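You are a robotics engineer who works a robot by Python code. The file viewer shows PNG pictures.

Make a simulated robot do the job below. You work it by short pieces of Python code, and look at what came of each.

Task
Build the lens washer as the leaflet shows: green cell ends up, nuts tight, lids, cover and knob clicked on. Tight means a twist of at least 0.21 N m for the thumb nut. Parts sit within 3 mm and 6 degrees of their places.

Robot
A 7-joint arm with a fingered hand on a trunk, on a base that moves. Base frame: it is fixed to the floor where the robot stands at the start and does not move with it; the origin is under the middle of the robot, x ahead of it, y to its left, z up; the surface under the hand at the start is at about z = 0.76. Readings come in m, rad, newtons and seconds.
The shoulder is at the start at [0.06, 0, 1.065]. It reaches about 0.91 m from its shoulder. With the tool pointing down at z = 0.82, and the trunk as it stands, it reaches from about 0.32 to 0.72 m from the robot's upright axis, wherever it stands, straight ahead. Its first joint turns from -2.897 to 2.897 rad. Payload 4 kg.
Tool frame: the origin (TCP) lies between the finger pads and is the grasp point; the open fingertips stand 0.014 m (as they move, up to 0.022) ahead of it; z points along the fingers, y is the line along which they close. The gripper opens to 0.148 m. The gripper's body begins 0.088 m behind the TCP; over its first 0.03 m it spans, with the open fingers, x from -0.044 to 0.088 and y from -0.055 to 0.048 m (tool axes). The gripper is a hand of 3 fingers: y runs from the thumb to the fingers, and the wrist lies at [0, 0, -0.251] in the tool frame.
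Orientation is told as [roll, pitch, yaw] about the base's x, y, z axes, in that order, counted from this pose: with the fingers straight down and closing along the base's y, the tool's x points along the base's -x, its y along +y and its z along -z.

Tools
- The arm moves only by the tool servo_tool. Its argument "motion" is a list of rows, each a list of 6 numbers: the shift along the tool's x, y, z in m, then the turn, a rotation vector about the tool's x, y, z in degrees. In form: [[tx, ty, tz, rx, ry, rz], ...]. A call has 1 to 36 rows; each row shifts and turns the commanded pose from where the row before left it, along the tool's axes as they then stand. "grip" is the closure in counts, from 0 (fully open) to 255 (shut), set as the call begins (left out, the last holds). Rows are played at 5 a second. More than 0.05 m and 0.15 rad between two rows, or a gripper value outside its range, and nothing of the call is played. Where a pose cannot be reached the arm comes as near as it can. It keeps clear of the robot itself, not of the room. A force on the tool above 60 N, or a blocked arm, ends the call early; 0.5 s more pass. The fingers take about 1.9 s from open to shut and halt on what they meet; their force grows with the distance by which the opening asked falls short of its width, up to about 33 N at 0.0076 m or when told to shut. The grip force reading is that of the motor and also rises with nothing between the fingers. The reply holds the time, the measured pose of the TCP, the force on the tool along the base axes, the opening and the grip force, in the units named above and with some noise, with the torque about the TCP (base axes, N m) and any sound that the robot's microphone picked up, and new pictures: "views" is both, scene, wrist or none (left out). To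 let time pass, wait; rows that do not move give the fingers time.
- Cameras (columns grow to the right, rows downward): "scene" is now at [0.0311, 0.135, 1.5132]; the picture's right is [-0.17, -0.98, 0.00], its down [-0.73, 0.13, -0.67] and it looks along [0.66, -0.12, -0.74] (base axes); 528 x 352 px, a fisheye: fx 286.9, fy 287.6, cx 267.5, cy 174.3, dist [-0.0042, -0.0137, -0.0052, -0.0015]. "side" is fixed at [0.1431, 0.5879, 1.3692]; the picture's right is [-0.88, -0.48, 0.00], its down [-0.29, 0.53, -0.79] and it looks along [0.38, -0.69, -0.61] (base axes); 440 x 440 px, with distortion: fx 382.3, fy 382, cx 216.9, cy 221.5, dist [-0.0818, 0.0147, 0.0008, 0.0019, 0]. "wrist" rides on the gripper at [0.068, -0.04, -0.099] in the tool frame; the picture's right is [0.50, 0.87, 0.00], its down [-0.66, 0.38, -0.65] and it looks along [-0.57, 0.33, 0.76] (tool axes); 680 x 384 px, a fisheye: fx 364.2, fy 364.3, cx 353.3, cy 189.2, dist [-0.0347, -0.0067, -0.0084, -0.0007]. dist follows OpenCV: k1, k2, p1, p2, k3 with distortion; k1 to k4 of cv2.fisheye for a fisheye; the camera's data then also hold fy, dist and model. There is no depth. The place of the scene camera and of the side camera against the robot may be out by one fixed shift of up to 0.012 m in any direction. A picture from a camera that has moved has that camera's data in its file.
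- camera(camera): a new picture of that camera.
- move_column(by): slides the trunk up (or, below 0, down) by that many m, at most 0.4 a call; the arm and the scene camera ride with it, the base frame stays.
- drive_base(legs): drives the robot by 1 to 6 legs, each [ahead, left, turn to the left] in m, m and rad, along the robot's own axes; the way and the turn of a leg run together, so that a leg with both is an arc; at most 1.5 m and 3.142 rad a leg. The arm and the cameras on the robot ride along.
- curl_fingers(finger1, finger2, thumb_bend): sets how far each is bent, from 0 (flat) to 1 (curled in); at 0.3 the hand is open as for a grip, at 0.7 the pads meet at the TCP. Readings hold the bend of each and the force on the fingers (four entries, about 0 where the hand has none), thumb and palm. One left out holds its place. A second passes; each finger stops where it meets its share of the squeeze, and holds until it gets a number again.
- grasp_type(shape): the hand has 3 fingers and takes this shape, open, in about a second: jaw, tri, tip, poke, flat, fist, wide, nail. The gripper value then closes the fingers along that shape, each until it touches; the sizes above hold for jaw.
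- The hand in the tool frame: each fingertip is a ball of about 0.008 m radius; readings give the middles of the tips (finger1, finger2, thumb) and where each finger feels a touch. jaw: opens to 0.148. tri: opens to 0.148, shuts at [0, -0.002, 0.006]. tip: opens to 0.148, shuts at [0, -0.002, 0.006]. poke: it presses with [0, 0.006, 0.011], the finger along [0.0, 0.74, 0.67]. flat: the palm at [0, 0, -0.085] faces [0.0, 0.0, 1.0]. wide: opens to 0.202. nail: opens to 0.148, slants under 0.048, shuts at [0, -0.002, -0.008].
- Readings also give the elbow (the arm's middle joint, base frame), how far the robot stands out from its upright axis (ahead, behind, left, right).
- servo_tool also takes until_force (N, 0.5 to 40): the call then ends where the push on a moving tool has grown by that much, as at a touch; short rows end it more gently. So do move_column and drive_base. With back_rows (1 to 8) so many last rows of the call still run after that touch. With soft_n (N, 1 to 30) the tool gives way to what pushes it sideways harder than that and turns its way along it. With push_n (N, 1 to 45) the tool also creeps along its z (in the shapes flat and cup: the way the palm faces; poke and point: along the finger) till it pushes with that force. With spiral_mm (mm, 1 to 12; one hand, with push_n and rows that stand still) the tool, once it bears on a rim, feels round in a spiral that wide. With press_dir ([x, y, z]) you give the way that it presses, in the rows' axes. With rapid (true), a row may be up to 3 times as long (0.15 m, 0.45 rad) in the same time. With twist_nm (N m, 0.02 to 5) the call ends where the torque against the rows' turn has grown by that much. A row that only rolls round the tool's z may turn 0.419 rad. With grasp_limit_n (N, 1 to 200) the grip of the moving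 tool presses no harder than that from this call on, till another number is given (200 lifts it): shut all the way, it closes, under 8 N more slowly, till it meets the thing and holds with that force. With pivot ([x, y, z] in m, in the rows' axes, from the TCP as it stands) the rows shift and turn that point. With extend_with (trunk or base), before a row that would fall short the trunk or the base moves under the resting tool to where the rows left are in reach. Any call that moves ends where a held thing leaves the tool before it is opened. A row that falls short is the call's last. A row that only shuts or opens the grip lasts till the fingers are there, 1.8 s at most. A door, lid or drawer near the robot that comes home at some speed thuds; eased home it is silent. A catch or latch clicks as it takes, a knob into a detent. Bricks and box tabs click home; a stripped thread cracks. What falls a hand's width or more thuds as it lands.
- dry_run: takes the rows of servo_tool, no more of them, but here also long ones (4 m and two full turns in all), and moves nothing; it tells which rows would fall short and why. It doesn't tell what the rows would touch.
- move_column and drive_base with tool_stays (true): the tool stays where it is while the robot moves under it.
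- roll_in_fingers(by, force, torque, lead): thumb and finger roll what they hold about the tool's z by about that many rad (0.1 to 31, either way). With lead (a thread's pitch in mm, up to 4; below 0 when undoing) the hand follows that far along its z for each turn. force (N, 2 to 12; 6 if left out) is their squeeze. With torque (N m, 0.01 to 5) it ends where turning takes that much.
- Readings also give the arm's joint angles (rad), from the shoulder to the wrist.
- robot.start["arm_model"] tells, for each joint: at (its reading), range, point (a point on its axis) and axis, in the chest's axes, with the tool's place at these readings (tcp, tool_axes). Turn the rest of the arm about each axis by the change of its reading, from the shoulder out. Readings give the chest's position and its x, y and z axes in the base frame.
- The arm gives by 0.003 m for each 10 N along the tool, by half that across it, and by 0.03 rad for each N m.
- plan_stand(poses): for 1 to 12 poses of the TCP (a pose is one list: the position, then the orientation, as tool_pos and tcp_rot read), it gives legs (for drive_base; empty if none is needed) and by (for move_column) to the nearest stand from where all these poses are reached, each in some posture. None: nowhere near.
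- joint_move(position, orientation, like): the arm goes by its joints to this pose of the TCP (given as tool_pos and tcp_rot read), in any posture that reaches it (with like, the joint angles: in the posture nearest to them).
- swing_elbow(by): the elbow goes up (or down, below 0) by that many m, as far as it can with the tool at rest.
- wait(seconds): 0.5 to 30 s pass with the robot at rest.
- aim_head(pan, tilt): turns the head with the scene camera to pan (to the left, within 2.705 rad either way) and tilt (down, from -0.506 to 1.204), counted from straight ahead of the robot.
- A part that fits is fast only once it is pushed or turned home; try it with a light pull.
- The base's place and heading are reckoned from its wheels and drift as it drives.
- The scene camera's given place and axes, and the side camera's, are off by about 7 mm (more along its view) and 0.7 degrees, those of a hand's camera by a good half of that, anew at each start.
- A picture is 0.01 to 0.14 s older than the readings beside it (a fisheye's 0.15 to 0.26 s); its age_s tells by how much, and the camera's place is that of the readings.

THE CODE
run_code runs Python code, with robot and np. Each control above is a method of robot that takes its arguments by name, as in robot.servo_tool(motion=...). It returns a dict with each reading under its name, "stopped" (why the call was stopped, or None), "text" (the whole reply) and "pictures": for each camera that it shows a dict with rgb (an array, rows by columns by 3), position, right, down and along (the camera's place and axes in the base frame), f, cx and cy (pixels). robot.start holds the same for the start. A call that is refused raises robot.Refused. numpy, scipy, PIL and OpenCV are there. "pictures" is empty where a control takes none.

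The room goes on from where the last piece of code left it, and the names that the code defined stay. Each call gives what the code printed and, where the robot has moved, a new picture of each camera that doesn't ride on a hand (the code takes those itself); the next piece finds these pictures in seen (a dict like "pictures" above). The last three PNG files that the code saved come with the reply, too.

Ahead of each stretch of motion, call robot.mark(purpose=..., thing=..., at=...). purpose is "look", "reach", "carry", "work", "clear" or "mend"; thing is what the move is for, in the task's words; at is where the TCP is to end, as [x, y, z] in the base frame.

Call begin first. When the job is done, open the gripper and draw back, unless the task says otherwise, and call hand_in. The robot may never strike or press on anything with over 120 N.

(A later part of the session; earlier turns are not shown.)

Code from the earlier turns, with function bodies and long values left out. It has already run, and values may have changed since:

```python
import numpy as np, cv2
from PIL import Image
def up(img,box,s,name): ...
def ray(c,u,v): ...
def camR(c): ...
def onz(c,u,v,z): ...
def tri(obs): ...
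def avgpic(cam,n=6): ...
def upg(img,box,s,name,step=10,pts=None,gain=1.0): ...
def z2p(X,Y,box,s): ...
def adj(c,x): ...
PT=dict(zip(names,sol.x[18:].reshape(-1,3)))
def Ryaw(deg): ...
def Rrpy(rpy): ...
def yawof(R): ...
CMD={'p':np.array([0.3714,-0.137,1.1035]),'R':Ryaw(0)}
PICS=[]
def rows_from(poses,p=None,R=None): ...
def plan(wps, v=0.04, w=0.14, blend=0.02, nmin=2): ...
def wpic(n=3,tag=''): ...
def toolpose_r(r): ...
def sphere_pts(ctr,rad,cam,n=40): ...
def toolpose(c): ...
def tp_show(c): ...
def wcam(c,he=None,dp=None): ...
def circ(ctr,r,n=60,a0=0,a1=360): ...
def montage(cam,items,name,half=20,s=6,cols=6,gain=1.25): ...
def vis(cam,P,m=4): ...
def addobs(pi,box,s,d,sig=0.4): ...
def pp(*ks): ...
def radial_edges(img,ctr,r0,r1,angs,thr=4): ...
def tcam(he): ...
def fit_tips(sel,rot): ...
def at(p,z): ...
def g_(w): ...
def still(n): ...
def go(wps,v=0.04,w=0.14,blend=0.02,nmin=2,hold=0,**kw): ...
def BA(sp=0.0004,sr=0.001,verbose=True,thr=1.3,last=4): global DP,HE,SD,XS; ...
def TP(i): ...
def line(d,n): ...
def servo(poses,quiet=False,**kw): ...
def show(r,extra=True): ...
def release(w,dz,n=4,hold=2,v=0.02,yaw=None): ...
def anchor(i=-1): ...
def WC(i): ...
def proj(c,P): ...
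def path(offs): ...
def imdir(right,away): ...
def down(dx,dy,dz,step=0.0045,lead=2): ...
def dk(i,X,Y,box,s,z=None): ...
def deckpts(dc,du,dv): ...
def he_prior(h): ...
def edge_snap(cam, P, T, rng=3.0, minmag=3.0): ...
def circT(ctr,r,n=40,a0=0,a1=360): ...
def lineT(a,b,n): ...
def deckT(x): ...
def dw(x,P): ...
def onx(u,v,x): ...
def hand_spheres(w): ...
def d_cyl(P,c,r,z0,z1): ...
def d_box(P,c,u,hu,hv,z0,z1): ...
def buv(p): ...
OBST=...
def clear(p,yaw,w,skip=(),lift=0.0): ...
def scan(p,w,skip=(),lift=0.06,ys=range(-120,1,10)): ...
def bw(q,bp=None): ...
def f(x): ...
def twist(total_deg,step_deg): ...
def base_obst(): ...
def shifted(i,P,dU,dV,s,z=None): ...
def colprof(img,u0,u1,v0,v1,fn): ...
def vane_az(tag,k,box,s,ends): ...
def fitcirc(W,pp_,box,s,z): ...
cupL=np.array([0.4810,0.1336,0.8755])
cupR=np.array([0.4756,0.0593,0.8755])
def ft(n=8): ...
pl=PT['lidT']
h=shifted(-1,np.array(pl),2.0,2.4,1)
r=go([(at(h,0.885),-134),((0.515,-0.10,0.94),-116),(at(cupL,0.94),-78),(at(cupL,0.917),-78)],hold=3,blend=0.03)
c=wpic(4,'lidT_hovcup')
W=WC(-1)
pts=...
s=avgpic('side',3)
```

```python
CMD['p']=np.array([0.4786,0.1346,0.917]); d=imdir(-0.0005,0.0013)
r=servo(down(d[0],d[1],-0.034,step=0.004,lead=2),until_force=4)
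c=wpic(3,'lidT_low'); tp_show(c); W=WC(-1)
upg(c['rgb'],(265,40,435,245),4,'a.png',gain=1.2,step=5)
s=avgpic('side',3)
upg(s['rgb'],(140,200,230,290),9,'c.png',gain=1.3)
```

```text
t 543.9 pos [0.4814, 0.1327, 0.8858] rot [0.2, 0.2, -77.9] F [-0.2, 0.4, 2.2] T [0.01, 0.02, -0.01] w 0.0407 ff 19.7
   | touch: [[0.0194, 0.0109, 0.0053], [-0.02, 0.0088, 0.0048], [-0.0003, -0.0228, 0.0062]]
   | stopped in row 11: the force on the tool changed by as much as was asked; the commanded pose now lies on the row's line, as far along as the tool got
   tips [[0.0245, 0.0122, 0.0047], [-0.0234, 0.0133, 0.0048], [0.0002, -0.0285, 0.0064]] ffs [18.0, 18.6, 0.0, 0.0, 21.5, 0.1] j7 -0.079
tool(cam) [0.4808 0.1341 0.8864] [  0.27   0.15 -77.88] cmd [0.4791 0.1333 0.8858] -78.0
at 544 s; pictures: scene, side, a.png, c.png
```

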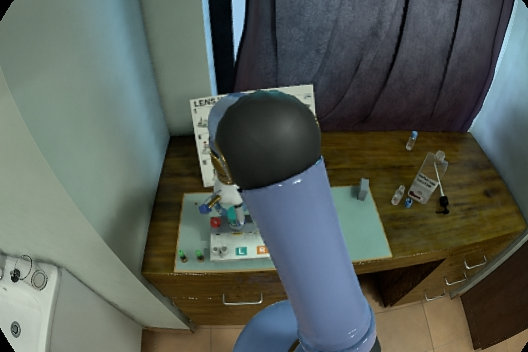

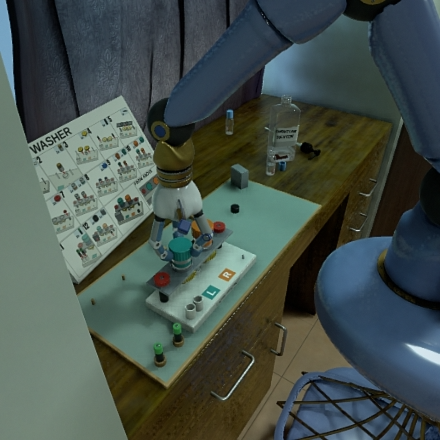

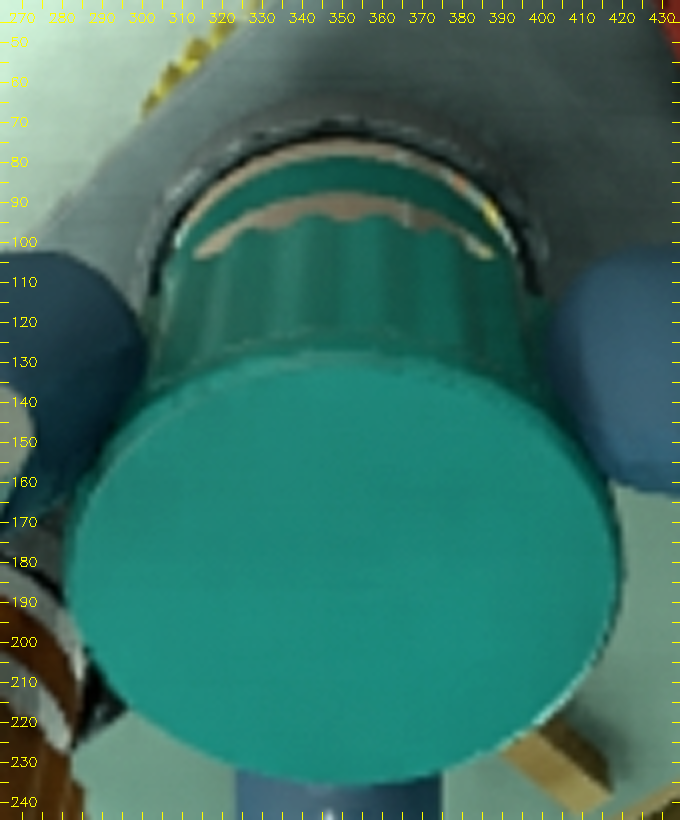

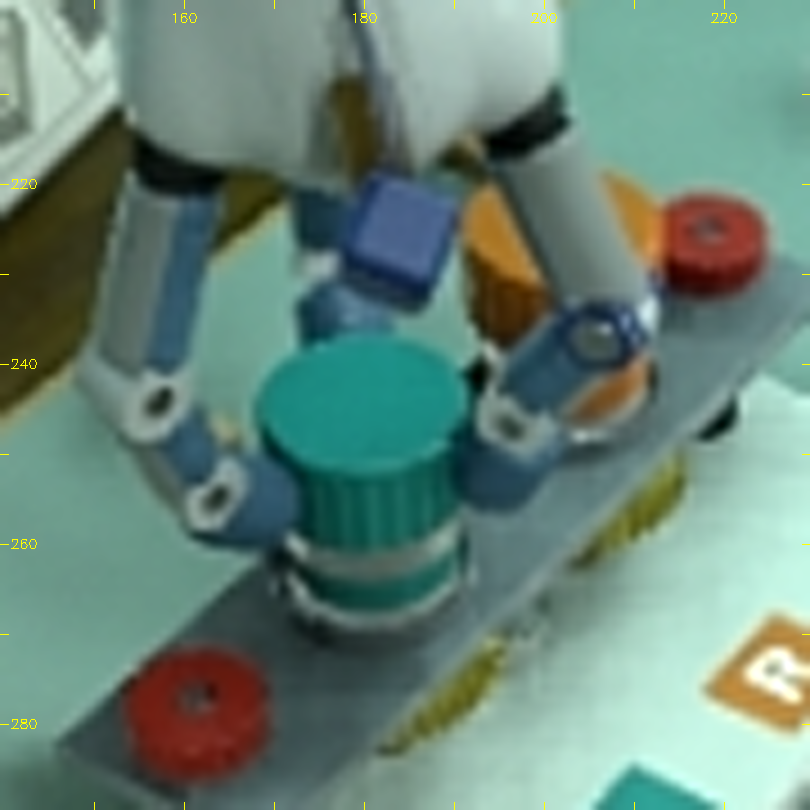

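```python
robot.mark(purpose="work",thing="press the teal lid on",at=[0.481,0.1335,0.883])
r=servo(down(0,0,-0.009,step=0.0015,lead=0),until_force=20)
c=wpic(3,'lidT_press'); tp_show(c); W=WC(-1)
upg(c['rgb'],(265,40,435,245),4,'a.png',gain=1.2,step=5)
```

```text
t 545.3 pos [0.4804, 0.1322, 0.8849] rot [0.4, 0.2, -77.9] F [0.9, 0.7, 16.8] T [0.03, 0.1, -0.02] w 0.0418 ff 19.9
   | touch: [[0.0204, 0.01, 0.0046], [-0.0196, 0.0091, 0.0054], [0.0004, -0.0234, 0.0049]]
   | heard: snap
   tips [[0.0245, 0.0122, 0.0047], [-0.0241, 0.0115, 0.0054], [0.0, -0.0284, 0.0051]] ffs [20.0, 19.3, 0.0, 0.0, 23.2, 0.1] j7 -0.08
tool(cam) [0.4805 0.1344 0.8832] [  0.32   0.29 -77.87] cmd [0.4791 0.1333 0.8768] -78.0
at 545 s; pictures: scene, side, a.png
```

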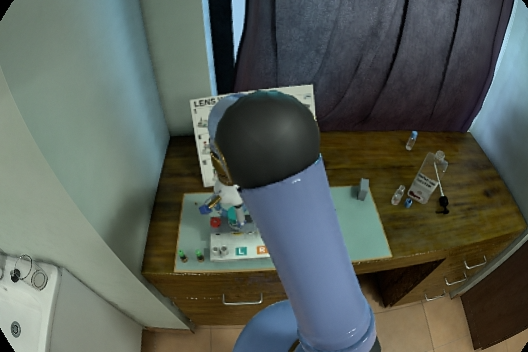

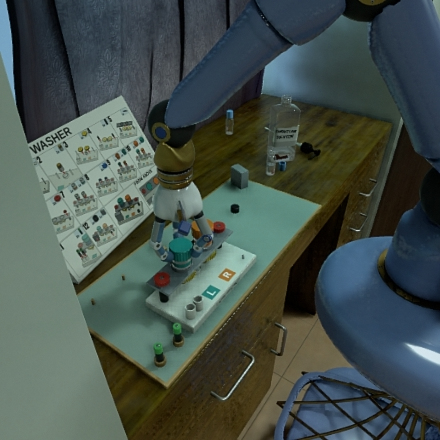

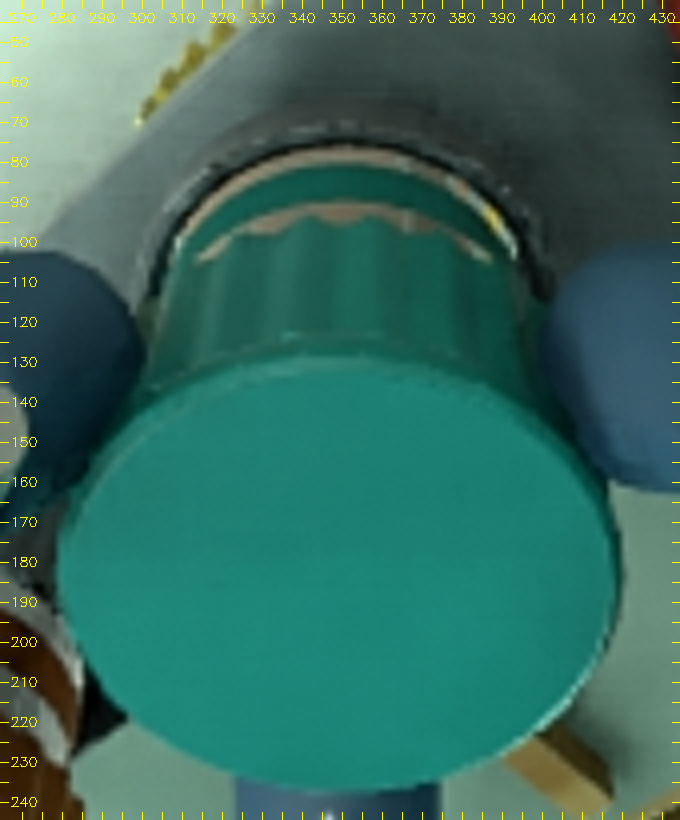

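```python
robot.mark(purpose="clear",thing="teal lid",at=[0.481,0.1335,0.924])
r=servo(path([(0,0,0.0035),(0,0,0.0065)]))
r=servo(path([(0,0,z) for z in (0,0,0.001,0.006,0.018,0.032,0.04,0.04,0.04)]),grip=g_(0.060))
c=wpic(4,'lidT_in'); tp_show(c); W=WC(-1)
Image.fromarray(c['rgb'].astype(np.uint8)).save('a.png')
s=avgpic('side',4)
upg(s['rgb'],(140,200,250,380),5,'b.png',gain=1.3)
OBST['lidT2']=('c',at(cupL,0),0.0235,0.8655,0.8885)
tA=bw([0.0998,-0.0677,0.8166]); tB=bw([0.0759,-0.0677,0.8166]); print(tA,tB)
ys=range(-130,11,10)
print('cellB'); scan(at(PT['cellB'],0.8175),0.030,skip=('cellB','cellB_h'),ys=ys)
print('cellA'); scan(at(PT['cellA'],0.8175),0.030,skip=('cellA','cellA_h','cellB'),ys=ys)
print('tubeB'); scan(at(tB,0.840),0.026,skip=('cellB',),ys=ys)
OBST['cell1']=('c',at(tB,0),0.007,0.79,0.842)
print('tubeA'); scan(at(tA,0.840),0.026,skip=('cellB','cellA'),ys=ys); OBST.pop('cell1')
```

```text
t 545.9 pos [0.481, 0.133, 0.8838] rot [0.2, 0.2, -77.9] F [0.4, -0.5, 2.1] T [-0.03, 0.01, 0.01] w 0.0418 ff 20.2
   | touch: [[0.0202, 0.0106, 0.0042], [-0.0197, 0.009, 0.0052], [-0.0001, -0.023, 0.005]]
   tips [[0.0245, 0.0122, 0.0047], [-0.0241, 0.0115, 0.0054], [0.0, -0.0284, 0.0051]] ffs [18.7, 18.2, 0.0, 0.1, 22.5, 0.0] j7 -0.079
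t 548.7 pos [0.4806, 0.132, 0.9249] rot [0.3, 0.1, -77.9] F [-0.2, 0.6, 0.5] T [0.01, -0.01, -0.03] w 0.0604 ff 0.1
   | mean force: [-0.5, -0.22, 0.12]
   tips [[0.0332, 0.0191, 0.0065], [-0.0331, 0.0192, 0.0058], [0.0005, -0.0382, 0.0061]] ffs [0.0, 0.0, 0.0, 0.0, 0.1, 0.0] j7 -0.052
tool(cam) [0.4807 0.1342 0.9247] [  0.22   0.08 -77.88] cmd [0.4791 0.1333 0.9233] -78.0
[0.41807327 0.20241743 0.8166    ] [0.41624415 0.17858752 0.8166    ]
cellB
-130: 2.6 tubeA; -120: 1.0 tubeA; -110: 1.2 tubeA; -100: 3.0 tubeA; -90: 6.2 tubeA; -80: 5.5 cellA; -70: 3.7 cellA; -60: 3.9 cellA; -50: 5.9 cellA; -40: 9.3 cellA; -30: 9.6 tubeA; -20: 5.6 tubeA; -10: 2.6 tubeA; 0: 1.0 tubeA; 10: 1.2 tubeA
cellA
-130: 26.6 cellB_h; -120: 26.7 cellB_h; -110: 27.3 cellB_h; -100: 28.5 cellB_h; -90: 30.3 cellB_h; -80: 32.5 cellB_h; -70: 35.2 cellB_h; -60: 34.7 cellB_h; -50: 32.1 cellB_h; -40: 29.9 cellB_h; -30: 28.2 cellB_h; -20: 27.1 cellB_h; -10: 26.6 cellB_h; 0: 26.7 cellB_h; 10: 27.3 cellB_h
tubeB
-130: 7.4 deck; -120: 9.4 deck; -110: 10.8 tubeA; -100: 9.8 tubeA; -90: 1.7 lidT2; -80: -5.3 lidT2; -70: -9.5 lidT2; -60: -9.6 lidT2; -50: -5.5 lidT2; -40: 1.4 lidT2; -30: 5.4 deck; -20: 6.1 deck; -10: 7.4 deck; 0: 9.4 deck; 10: 10.8 tubeA
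tubeA
-130: -15.0 cell1; -120: -15.3 cell1; -110: -11.7 cell1; -100: -7.8 cell1; -90: -3.9 cell1; -80: -0.2 cell1; -70: 3.5 cell1; -60: 3.9 cell1; -50: 0.3 cell1; -40: -3.5 cell1; -30: -7.3 cell1; -20: -11.2 cell1; -10: -15.0 cell1; 0: -15.3 cell1; 10: -11.7 cell1
at 549 s; pictures: scene, side, a.png, b.png
```

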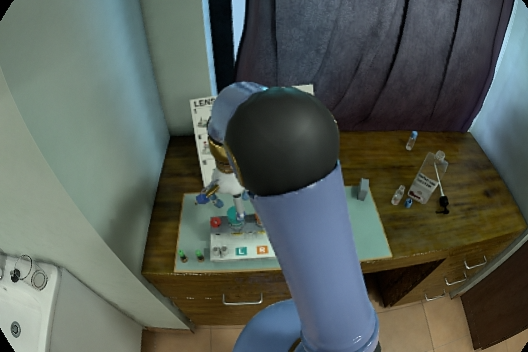

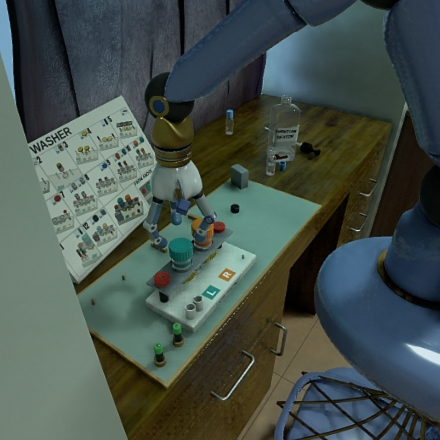

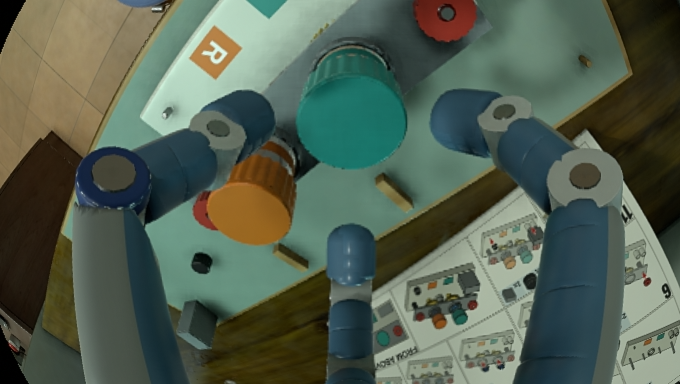

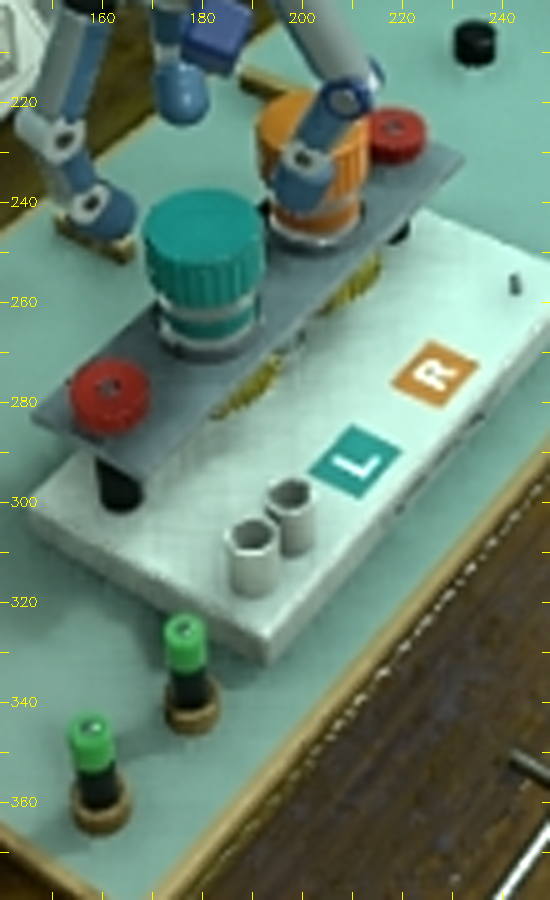

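```python
def allclear(p,yaw,w,skip=(),lift=0.06,lim=25):
    out=[]
    for k in OBST:
        if k in skip: continue
        d=clear(p,yaw,w,[j for j in OBST if j!=k],lift)[0]
        if d<lim: out.append((float(d),k))
    return sorted(out)
OBST['cell1']=('c',at(tB,0),0.007,0.79,0.842)
for y in (-70,-65,-60): print('tubeA',y,allclear(at(tA,0.840),y,0.024,('cellA','cellB')))
print('cellB',allclear(at(PT['cellB'],0.8175),-62,0.028,('cellB','cellB_h','cellA')))
OBST['cell1']=('c',at(tA,0),0.007,0.79,0.842)
for y in (-128,-124,-120): print('tubeB',y,allclear(at(tB,0.840),y,0.024,('cellA','cellB')))
print('cellB',allclear(at(PT['cellB'],0.8175),-60,0.028,('cellB','cellB_h','cellA')))
OBST.pop('cell1')
j=[k for k,p in enumerate(PICS) if p['tag']=='baskO_hov'][0]; W2=WC(j)
pts=np.vstack([proj(W2,circ(tA,0.0105,30)),proj(W2,circ(tB,0.0105,30)),proj(W2,circ(PT['cellB'],0.007,20))])
upg(PICS[j]['rgb'],(20,0,170,180),5,'a.png',gain=1.2,pts=pts)
```

```text
tubeA -70 [(3.1, 'cell1'), (6.0, 'lidT2'), (10.0, 'cupT'), (10.4, 'deck'), (11.8, 'tubeB'), (12.0, 'tubeA'), (18.0, 'nutL2')]
tubeA -65 [(4.8, 'cell1'), (7.7, 'lidT2'), (9.3, 'deck'), (11.7, 'cupT'), (12.0, 'tubeA'), (12.6, 'tubeB'), (15.9, 'nutL2')]
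tubeA -60 [(3.5, 'cell1'), (8.4, 'deck'), (10.0, 'lidT2'), (12.0, 'tubeA'), (12.0, 'tubeB'), (14.0, 'cupT'), (14.0, 'nutL2'), (23.6, 'postL')]
cellB [(11.9, 'deck'), (13.1, 'nutL2'), (18.0, 'base'), (18.5, 'tubeA'), (23.2, 'postL')]
tubeB -128 [(3.8, 'cell1'), (8.5, 'deck'), (12.0, 'tubeB'), (12.2, 'tubeA'), (13.0, 'nutL2'), (21.2, 'postL')]
tubeB -124 [(4.9, 'cell1'), (9.3, 'deck'), (12.1, 'tubeB'), (12.9, 'tubeA'), (13.9, 'nutL2'), (22.3, 'postL')]
tubeB -120 [(3.5, 'cell1'), (10.1, 'deck'), (12.0, 'tubeB'), (12.2, 'tubeA'), (15.1, 'nutL2'), (23.7, 'postL')]
cellB [(12.6, 'deck'), (13.7, 'nutL2'), (17.5, 'base'), (19.3, 'tubeA'), (22.0, 'cell1'), (23.8, 'postL')]
at 549 s; pictures: a.png
```

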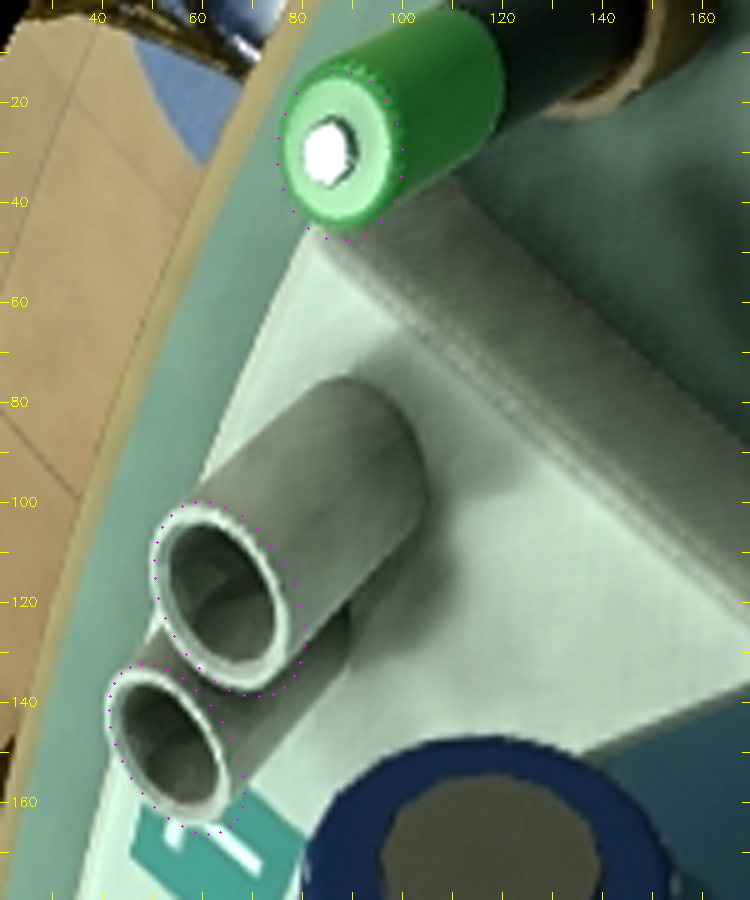

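```python
CMD['p']=np.array([0.4807,0.1335,0.9245])
pc=PT['cellA']
robot.mark(purpose="reach",thing="first cell",at=[float(pc[0]),float(pc[1]),0.8175])
r=go([((0.445,0.24,0.915),-68),(at(pc,0.885),-64),(at(pc,0.848),-64)],hold=3,blend=0.03,grip=g_(0.028))
c=wpic(4,'cellA_hov'); tp_show(c); W=WC(-1)
pts=np.vstack([proj(W,circ(pc,0.007,30)),proj(W,circ(at(pc,0.78),0.007,20))])
upg(c['rgb'],(315,55,390,165),8,'a.png',gain=1.3,pts=pts,step=5)
Image.fromarray(c['rgb'].astype(np.uint8)).save('c.png')
```

```text
t 551.0 pos [0.4174, 0.3003, 0.8478] rot [0.1, -0.2, -64.0] F [0.7, 0.7, 0.8] T [0.01, -0.03, 0.01] w 0.0273 ff 0.0
   | mean force: [0.31, -0.02, -0.28]
   tips [[0.019, 0.0111, 0.007], [-0.0174, 0.0109, 0.0063], [-0.0004, -0.0224, 0.0061]] ffs [0.1, 0.0, 0.0, 0.0, 0.0, 0.1] j7 0.143
tool(cam) [0.4183 0.3015 0.8475] [  0.12  -0.17 -63.97] cmd [0.4194 0.3014 0.848 ] -64.0
at 551 s; pictures: scene, side, a.png, c.png
```

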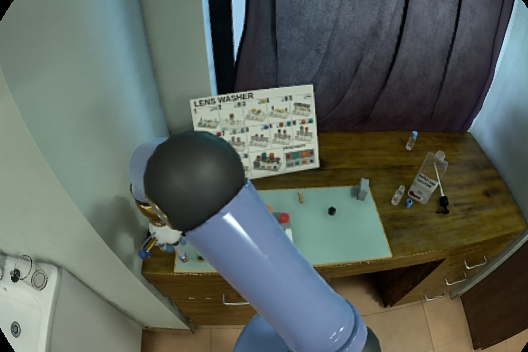

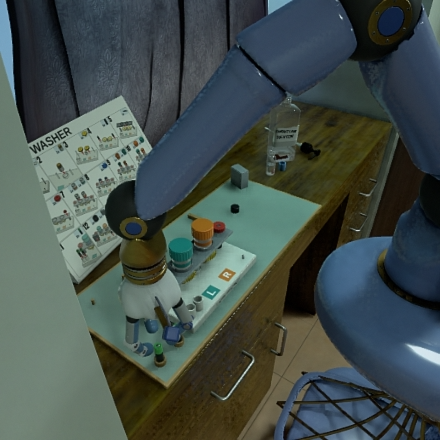

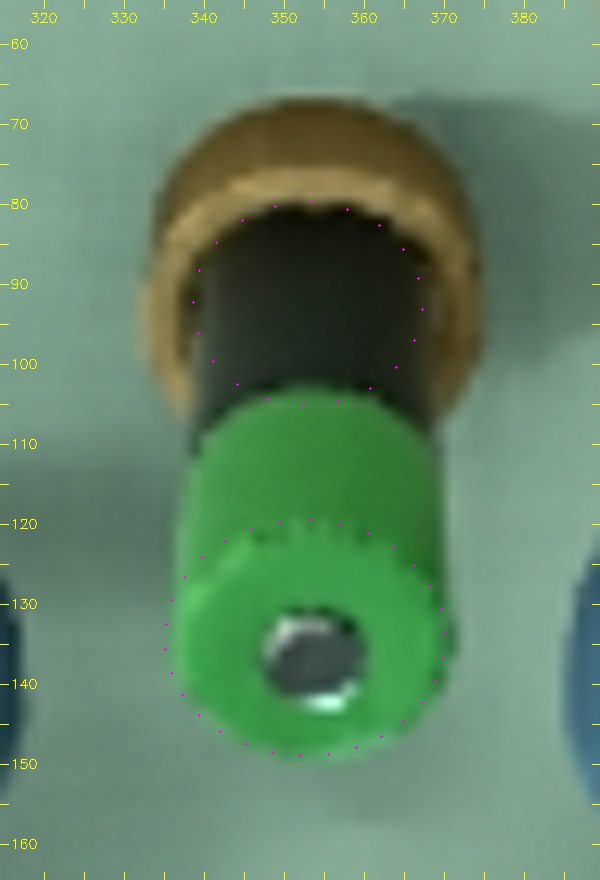

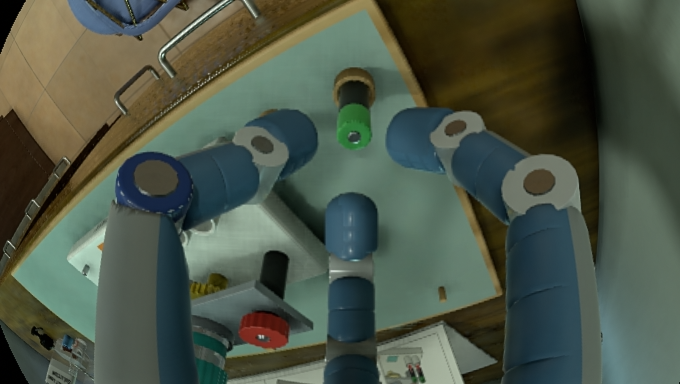

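```python
h=shifted(-1,np.array(pc),1.0,0.5,1); CMD['p']=np.array([0.4188,0.3013,0.8477]); print(h)
r=go([(at(h,0.836),-64),(at(h,0.8178),-64)],v=0.010,until_force=3)
r=servo(still(3),grip=255,grasp_limit_n=10)
c=wpic(3,'cellA_grip'); tp_show(c); W=WC(-1); tp=TP(-1)[0]
pts=np.vstack([proj(W,circ(tp,0.007,30)),proj(W,circ(at(tp,0.78),0.007,20))])
upg(c['rgb'],(305,80,400,210),7,'a.png',gain=1.3,pts=pts,step=5)
```

```text
[0.41982696 0.30164077 0.81852147]
t 552.8 pos [0.4198, 0.3014, 0.8182] rot [0.1, -0.2, -64.0] F [0.2, 0.2, 0.8] T [0.03, -0.01, 0.02] w 0.0273 ff 0.1
   tips [[0.019, 0.0111, 0.007], [-0.0174, 0.0109, 0.0063], [-0.0004, -0.0224, 0.0061]] ffs [0.0, 0.0, 0.1, 0.0, 0.1, 0.1] j7 0.12
t 554.4 pos [0.4198, 0.3013, 0.8181] rot [0.1, -0.2, -64.0] F [-0.1, -0.6, -0.9] T [-0.01, 0.01, 0.0] w 0.0119 ff 10.2
   | mean force: [0.14, -0.11, 0.27]
   | touch: [[0.0068, 0.0034, 0.0056], [-0.005, 0.0023, 0.0062], [0.0004, -0.0079, 0.0052]]
   tips [[0.0108, 0.0062, 0.0063], [-0.0097, 0.0065, 0.0056], [-0.0002, -0.0129, 0.0057]] ffs [9.1, 9.4, 0.0, 0.1, 8.6, 0.1] j7 0.12
tool(cam) [0.4217 0.3013 0.8186] [  0.18  -0.18 -64.01] cmd [0.4198 0.3016 0.8178] -64.0
at 554 s; pictures: scene, side, a.png
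```

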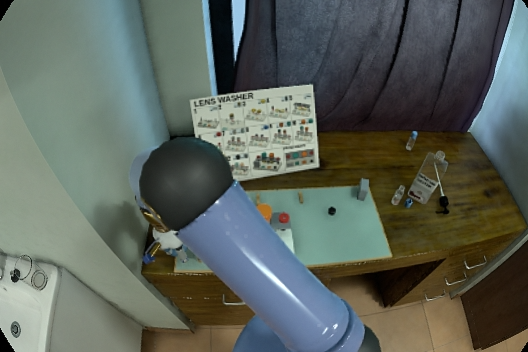

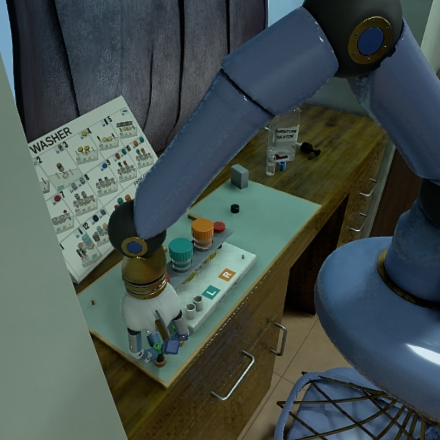

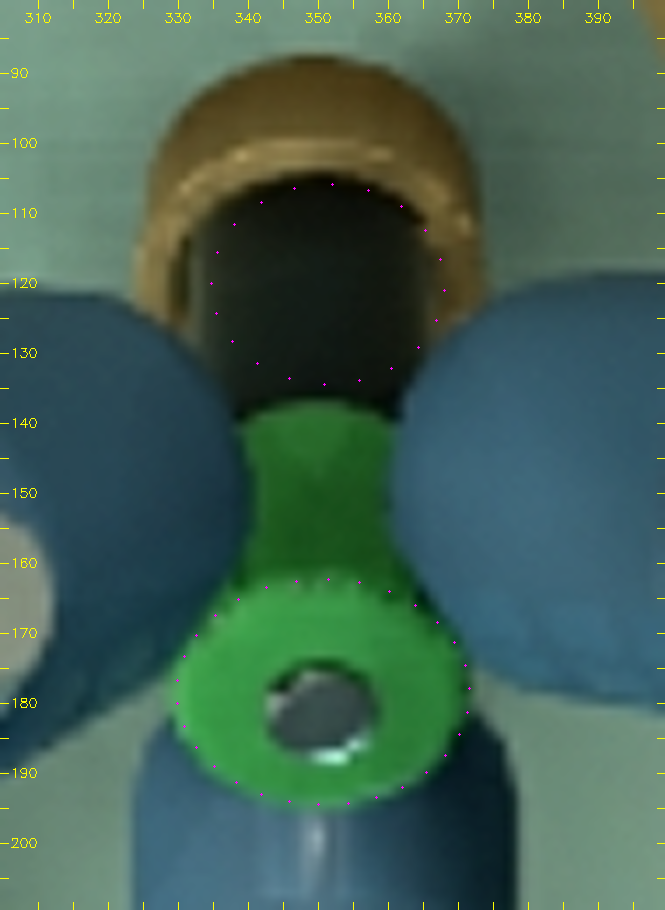

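```python
OBST.pop('cellA',None); p0=CMD['p'].copy()
robot.mark(purpose="carry",thing="first cell into the inner tube",at=[float(tB[0]),float(tB[1]),0.842])
r=servo(path([(0,0,0.003),(0,0,0.009),(0,0,0.017)])+[(p,R) for p,R in (lambda: (CMD.update(p=p0+[0,0,0.017]), plan([(at(p0,0.892),-66),(at(tB,0.895),-108),(at(tB,0.8735),-108)],0.035,0.14,0.02), CMD.update(p=p0))[1])()]+[(at(tB,0.8735),Ryaw(-108))]*3)
c=wpic(5,'cellA_hovtube'); tp_show(c); W=WC(-1); tp=TP(-1)[0]
pts=np.vstack([proj(W,circ(tB,0.010,30)),proj(W,circ(tA,0.010,30)),proj(W,circ(tp-[0,0,0.05],0.007,20))])
upg(c['rgb'],(310,40,400,140),9,'a.png',gain=1.2,pts=pts,step=5)
Image.fromarray(c['rgb'].astype(np.uint8)).save('c.png')
s=avgpic('side',4)
upg(s['rgb'],(165,260,225,325),13,'b.png',gain=1.3,step=5)
```

```text
t 557.7 pos [0.4173, 0.1779, 0.873] rot [-0.1, 0.0, -107.7] F [0.6, 0.7, 0.2] T [-0.02, 0.01, 0.0] w 0.0119 ff 9.8
   | mean force: [0.03, 0.0, -0.24]
   | touch: [[0.0072, 0.0019, 0.0052], [-0.0052, 0.0032, 0.0056], [0.0001, -0.0079, 0.005]]
   tips [[0.0108, 0.0062, 0.0063], [-0.0104, 0.0048, 0.0062], [-0.0002, -0.0129, 0.0057]] ffs [9.0, 8.8, 0.0, 0.0, 9.4, 0.0] j7 0.531
tool(cam) [0.4161 0.1784 0.8727] [-1.700e-01  1.000e-02 -1.077e+02] cmd [0.4162 0.1786 0.8735] -108.0
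at 558 s; pictures: scene, side, a.png, c.png, b.png
```

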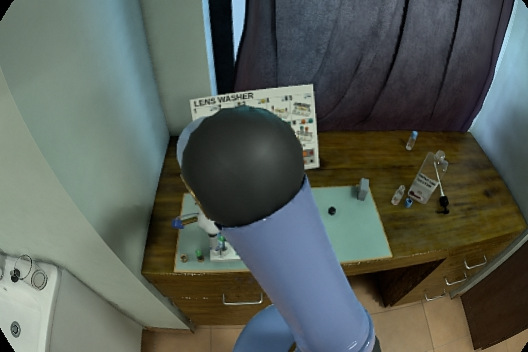

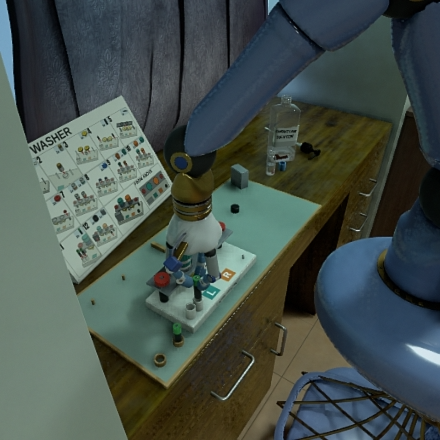

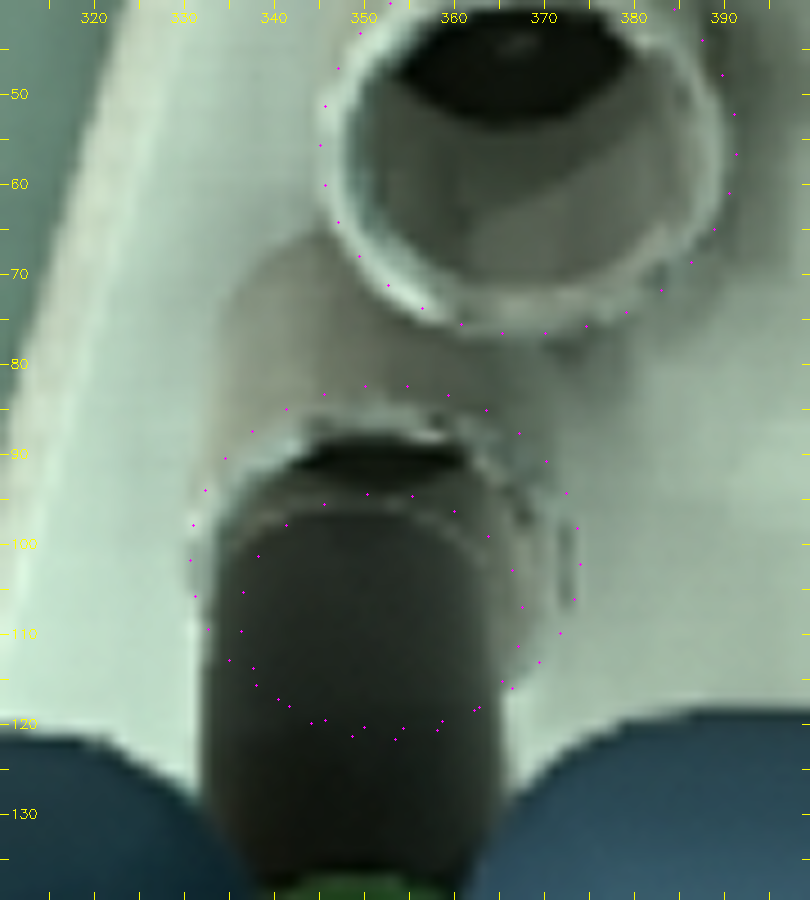

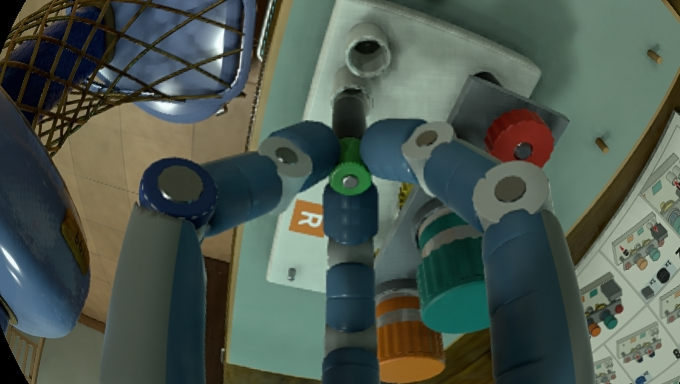

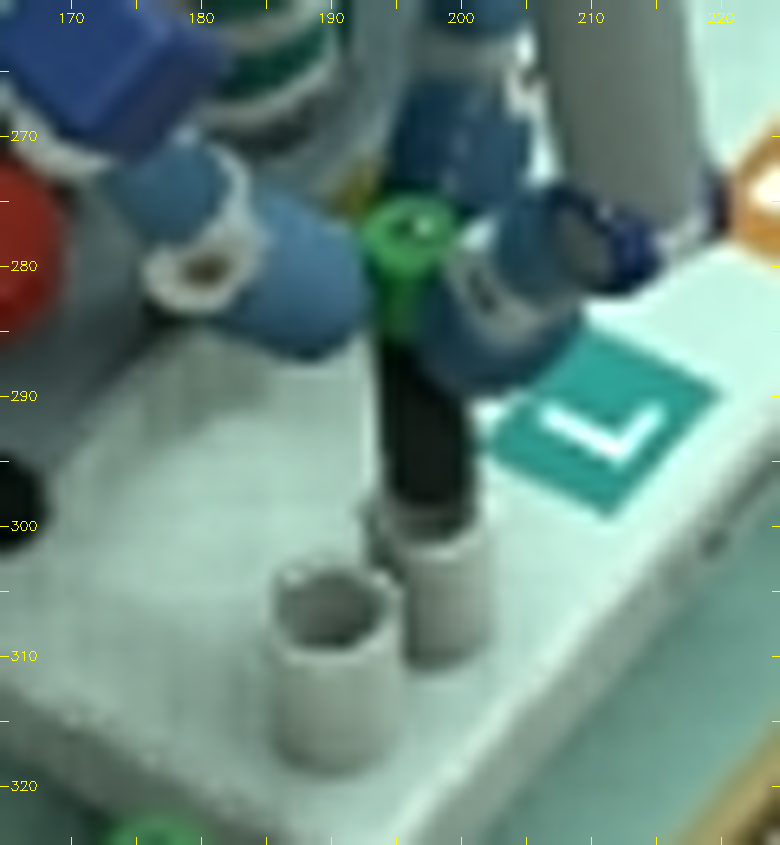

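```python
CMD['p']=np.array([0.4165,0.1783,0.873]); d=imdir(0.0007,0.0)
r=servo(down(d[0],d[1],-0.034,step=0.004,lead=1),until_force=3)
c=wpic(4,'cellA_low'); tp_show(c); W=WC(-1); tp=TP(-1)[0]
upg(c['rgb'],(305,60,400,210),6,'a.png',gain=1.3,step=5)
s=avgpic('side',4)
upg(s['rgb'],(165,260,225,325),13,'b.png',gain=1.3,step=5)
```

```text
t 560.2 pos [0.4167, 0.177, 0.8401] rot [-0.1, 0.0, -108.2] F [-0.7, -0.3, 1.7] T [-0.02, 0.03, 0.01] w 0.012 ff 10.4
   | touch: [[0.0076, 0.0021, 0.005], [-0.0055, 0.0032, 0.0064], [0.0002, -0.0075, 0.0056]]
   tips [[0.0108, 0.0062, 0.0063], [-0.0105, 0.0047, 0.006], [-0.0002, -0.0129, 0.0057]] ffs [8.9, 9.4, 0.0, 0.1, 9.6, 0.0] j7 0.499
tool(cam) [0.4167 0.1789 0.8401] [-1.2000e-01 -1.0000e-01 -1.0813e+02] cmd [0.4172 0.1784 0.839 ] -108.0
at 560 s; pictures: scene, side, a.png, b.png
```

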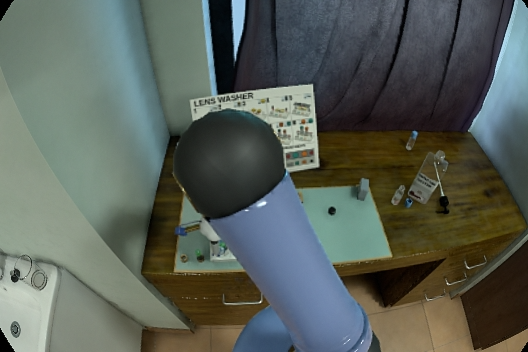

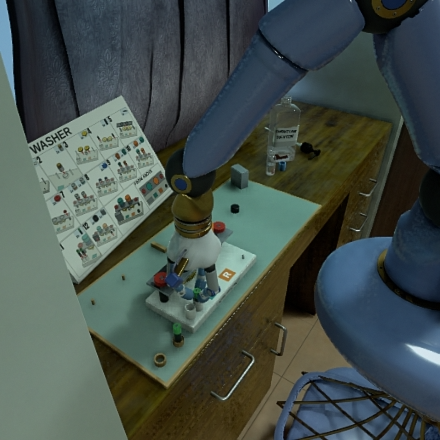

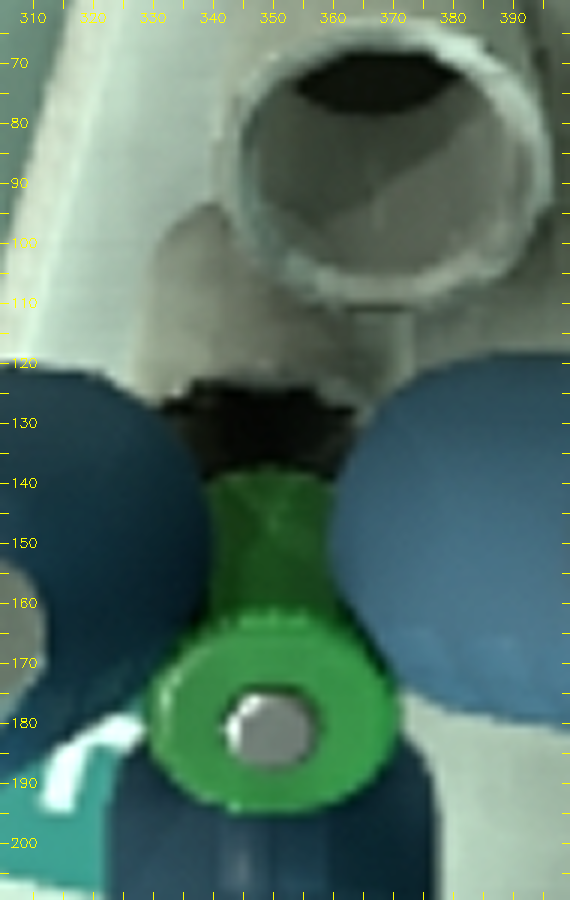

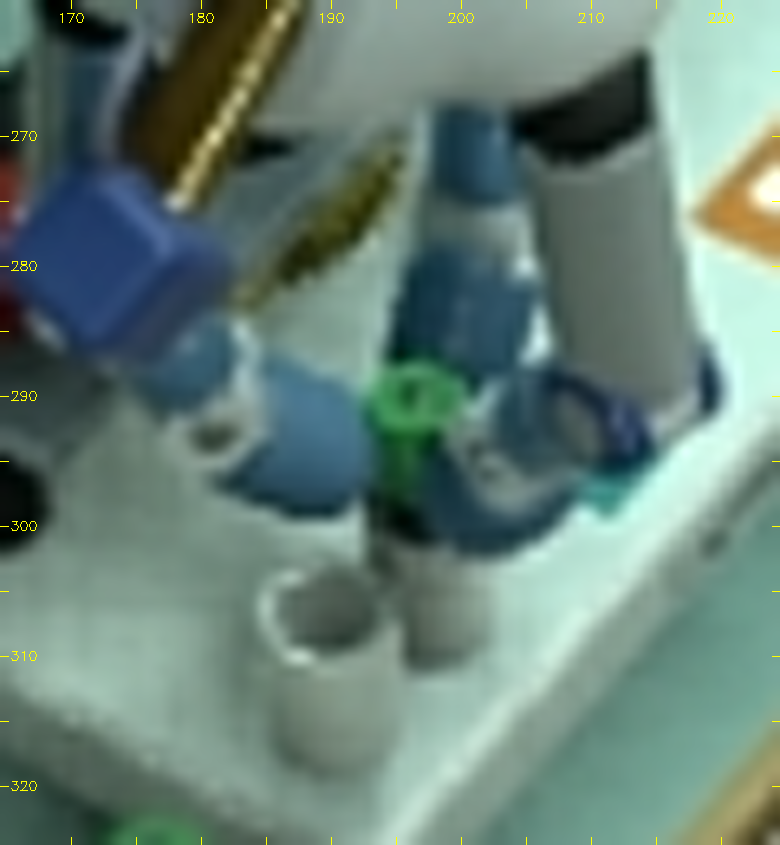

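```python
robot.mark(purpose="clear",thing="first cell",at=[float(CMD['p'][0]),float(CMD['p'][1]),0.875])
r=servo(path([(0,0,z) for z in (0.0005,0.001,0.004,0.014,0.028)]),grip=g_(0.028))
OBST['cell1']=('c',at(tB,0),0.007,0.79,0.842)
pc=PT['cellB']
robot.mark(purpose="reach",thing="second cell",at=[float(pc[0]),float(pc[1]),0.8175])
r=go([(at(CMD['p'],0.885),-104),(at(pc,0.88),-64),(at(pc,0.848),-63)],hold=3,blend=0.02)
c=wpic(4,'cellB_hov'); tp_show(c); W=WC(-1)
pts=np.vstack([proj(W,circ(pc,0.007,30)),proj(W,circ(at(pc,0.78),0.007,20))])
upg(c['rgb'],(315,55,390,165),8,'a.png',gain=1.3,pts=pts,step=5)
Image.fromarray(c['rgb'].astype(np.uint8)).save('c.png')
```

```text
t 562.4 pos [0.417, 0.1776, 0.8669] rot [-0.1, 0.0, -108.2] F [0.5, 0.4, 0.3] T [-0.01, 0.01, 0.0] w 0.0283 ff 0.0
   tips [[0.0191, 0.0112, 0.0057], [-0.0193, 0.0108, 0.0065], [-0.0005, -0.0205, 0.0058]] ffs [0.0, 0.0, 0.1, 0.0, 0.1, 0.0] j7 0.534
t 565.0 pos [0.4128, 0.2507, 0.8475] rot [-0.1, -0.1, -62.8] F [0.7, -0.3, -0.2] T [-0.02, -0.01, 0.02] w 0.0283 ff 0.0
   | mean force: [0.0, -0.06, -0.29]
   tips [[0.0191, 0.0112, 0.0057], [-0.0193, 0.0108, 0.0065], [-0.0005, -0.0205, 0.0058]] ffs [0.0, 0.0, 0.1, 0.0, 0.0, 0.1] j7 0.028
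tool(cam) [0.4125 0.2522 0.8479] [ -0.1   -0.17 -62.79] cmd [0.4143 0.2515 0.848 ] -63.0
at 565 s; pictures: scene, side, a.png, c.png
```

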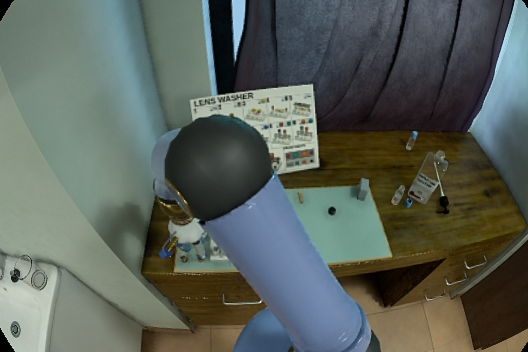

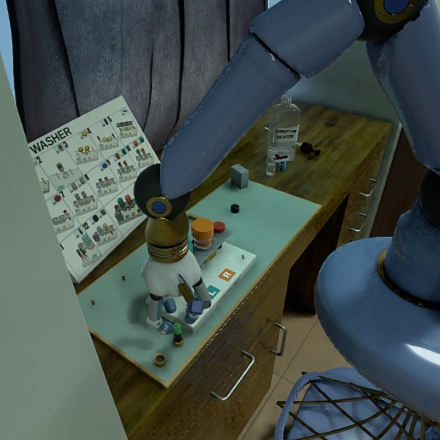

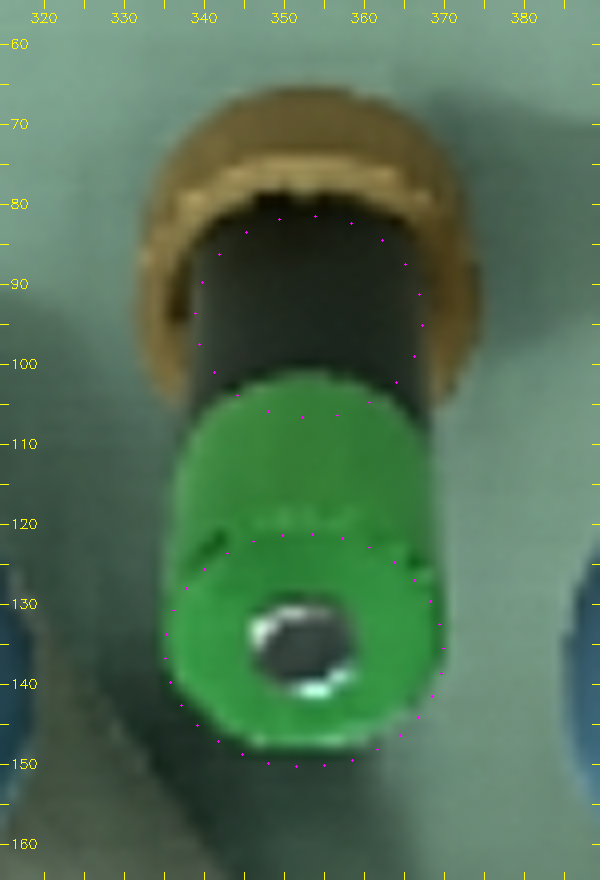

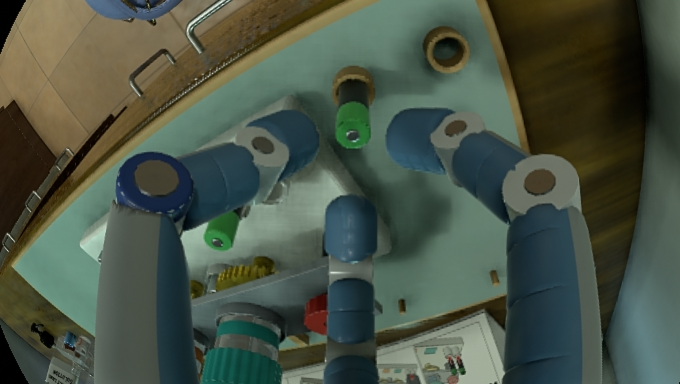

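```python
h=shifted(-1,np.array(pc),0.0,-2.0,1); CMD['p']=np.array([0.4135,0.2518,0.8478]); print(h)
r=go([(at(h,0.836),-63),(at(h,0.8178),-63)],v=0.010,until_force=3)
r=servo(still(3),grip=255,grasp_limit_n=10)
assert 0.008<r['gripper_width']<0.016 and r['finger_force']>6
c=wpic(2,'cellB_grip'); tp_show(c)
OBST.pop('cellB',None); p0=CMD['p'].copy()
robot.mark(purpose="carry",thing="second cell into the outer tube",at=[float(tA[0]),float(tA[1]),0.842])
lift=path([(0,0,0.003),(0,0,0.009),(0,0,0.017)])
CMD['p']=p0+[0,0,0.017]; rest=plan([(at(p0,0.886),-63),(at(tA,0.886),-64),(at(tA,0.8735),-64)],0.025,0.14,0.015); CMD['p']=p0
r=servo(lift+rest+[rest[-1]]*3)
c=wpic(5,'cellB_hovtube'); tp_show(c); W=WC(-1); tp=TP(-1)[0]
pts=np.vstack([proj(W,circ(tB,0.0098,30)),proj(W,circ(tA,0.0098,30)),proj(W,circ(tp-[0,0,0.05],0.007,20))])
upg(c['rgb'],(300,50,390,140),10,'a.png',gain=1.2,pts=pts,step=5)
Image.fromarray(c['rgb'].astype(np.uint8)).save('c.png')
s=avgpic('side',4)
upg(s['rgb'],(165,260,225,325),13,'b.png',gain=1.3,step=5)
```

```text
[0.41353325 0.2520004  0.81844297]
t 566.7 pos [0.4155, 0.2505, 0.8178] rot [-0.1, -0.1, -62.8] F [-0.8, 0.8, -0.1] T [0.03, -0.01, 0.03] w 0.0283 ff 0.1
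   tips [[0.0191, 0.0112, 0.0057], [-0.0193, 0.0108, 0.0065], [-0.0005, -0.0205, 0.0058]] ffs [0.0, 0.1, 0.0, 0.0, 0.0, 0.0] j7 0.017
t 568.8 pos [0.4154, 0.2505, 0.8181] rot [-0.1, -0.1, -62.8] F [-0.1, -0.2, 0.1] T [0.03, 0.02, -0.01] w 0.0123 ff 8.4
   | mean force: [0.2, 0.13, 0.33]
   | touch: [[0.0046, 0.0032, 0.0056], [-0.0054, 0.0046, 0.0048], [0.0002, -0.0074, 0.006]]
   tips [[0.0104, 0.0056, 0.0057], [-0.011, 0.0065, 0.0043], [-0.0005, -0.013, 0.0051]] ffs [7.0, 6.6, 0.0, 0.0, 6.4, 0.0] j7 0.017
tool(cam) [0.4139 0.2509 0.8181] [ -0.11  -0.07 -62.83] cmd [0.4135 0.252  0.8178] -63.0
t 571.6 pos [0.4199, 0.202, 0.8742] rot [-0.1, -0.3, -64.0] F [0.0, 0.3, 0.8] T [0.03, -0.04, 0.01] w 0.0123 ff 10.2
   | mean force: [-0.28, 0.09, -0.6]
   | touch: [[0.005, 0.0042, 0.0051], [-0.007, 0.0042, 0.0055], [-0.0001, -0.0062, 0.0052]]
   tips [[0.01, 0.0065, 0.0048], [-0.011, 0.0065, 0.0043], [0.0003, -0.0122, 0.0046]] ffs [8.9, 8.7, 0.0, 0.0, 8.1, 0.1] j7 -0.056
tool(cam) [0.4182 0.2026 0.8733] [  0.2   -0.29 -63.98] cmd [0.4181 0.2024 0.8735] -64.0
at 572 s; pictures: scene, side, a.png, c.png, b.png
```

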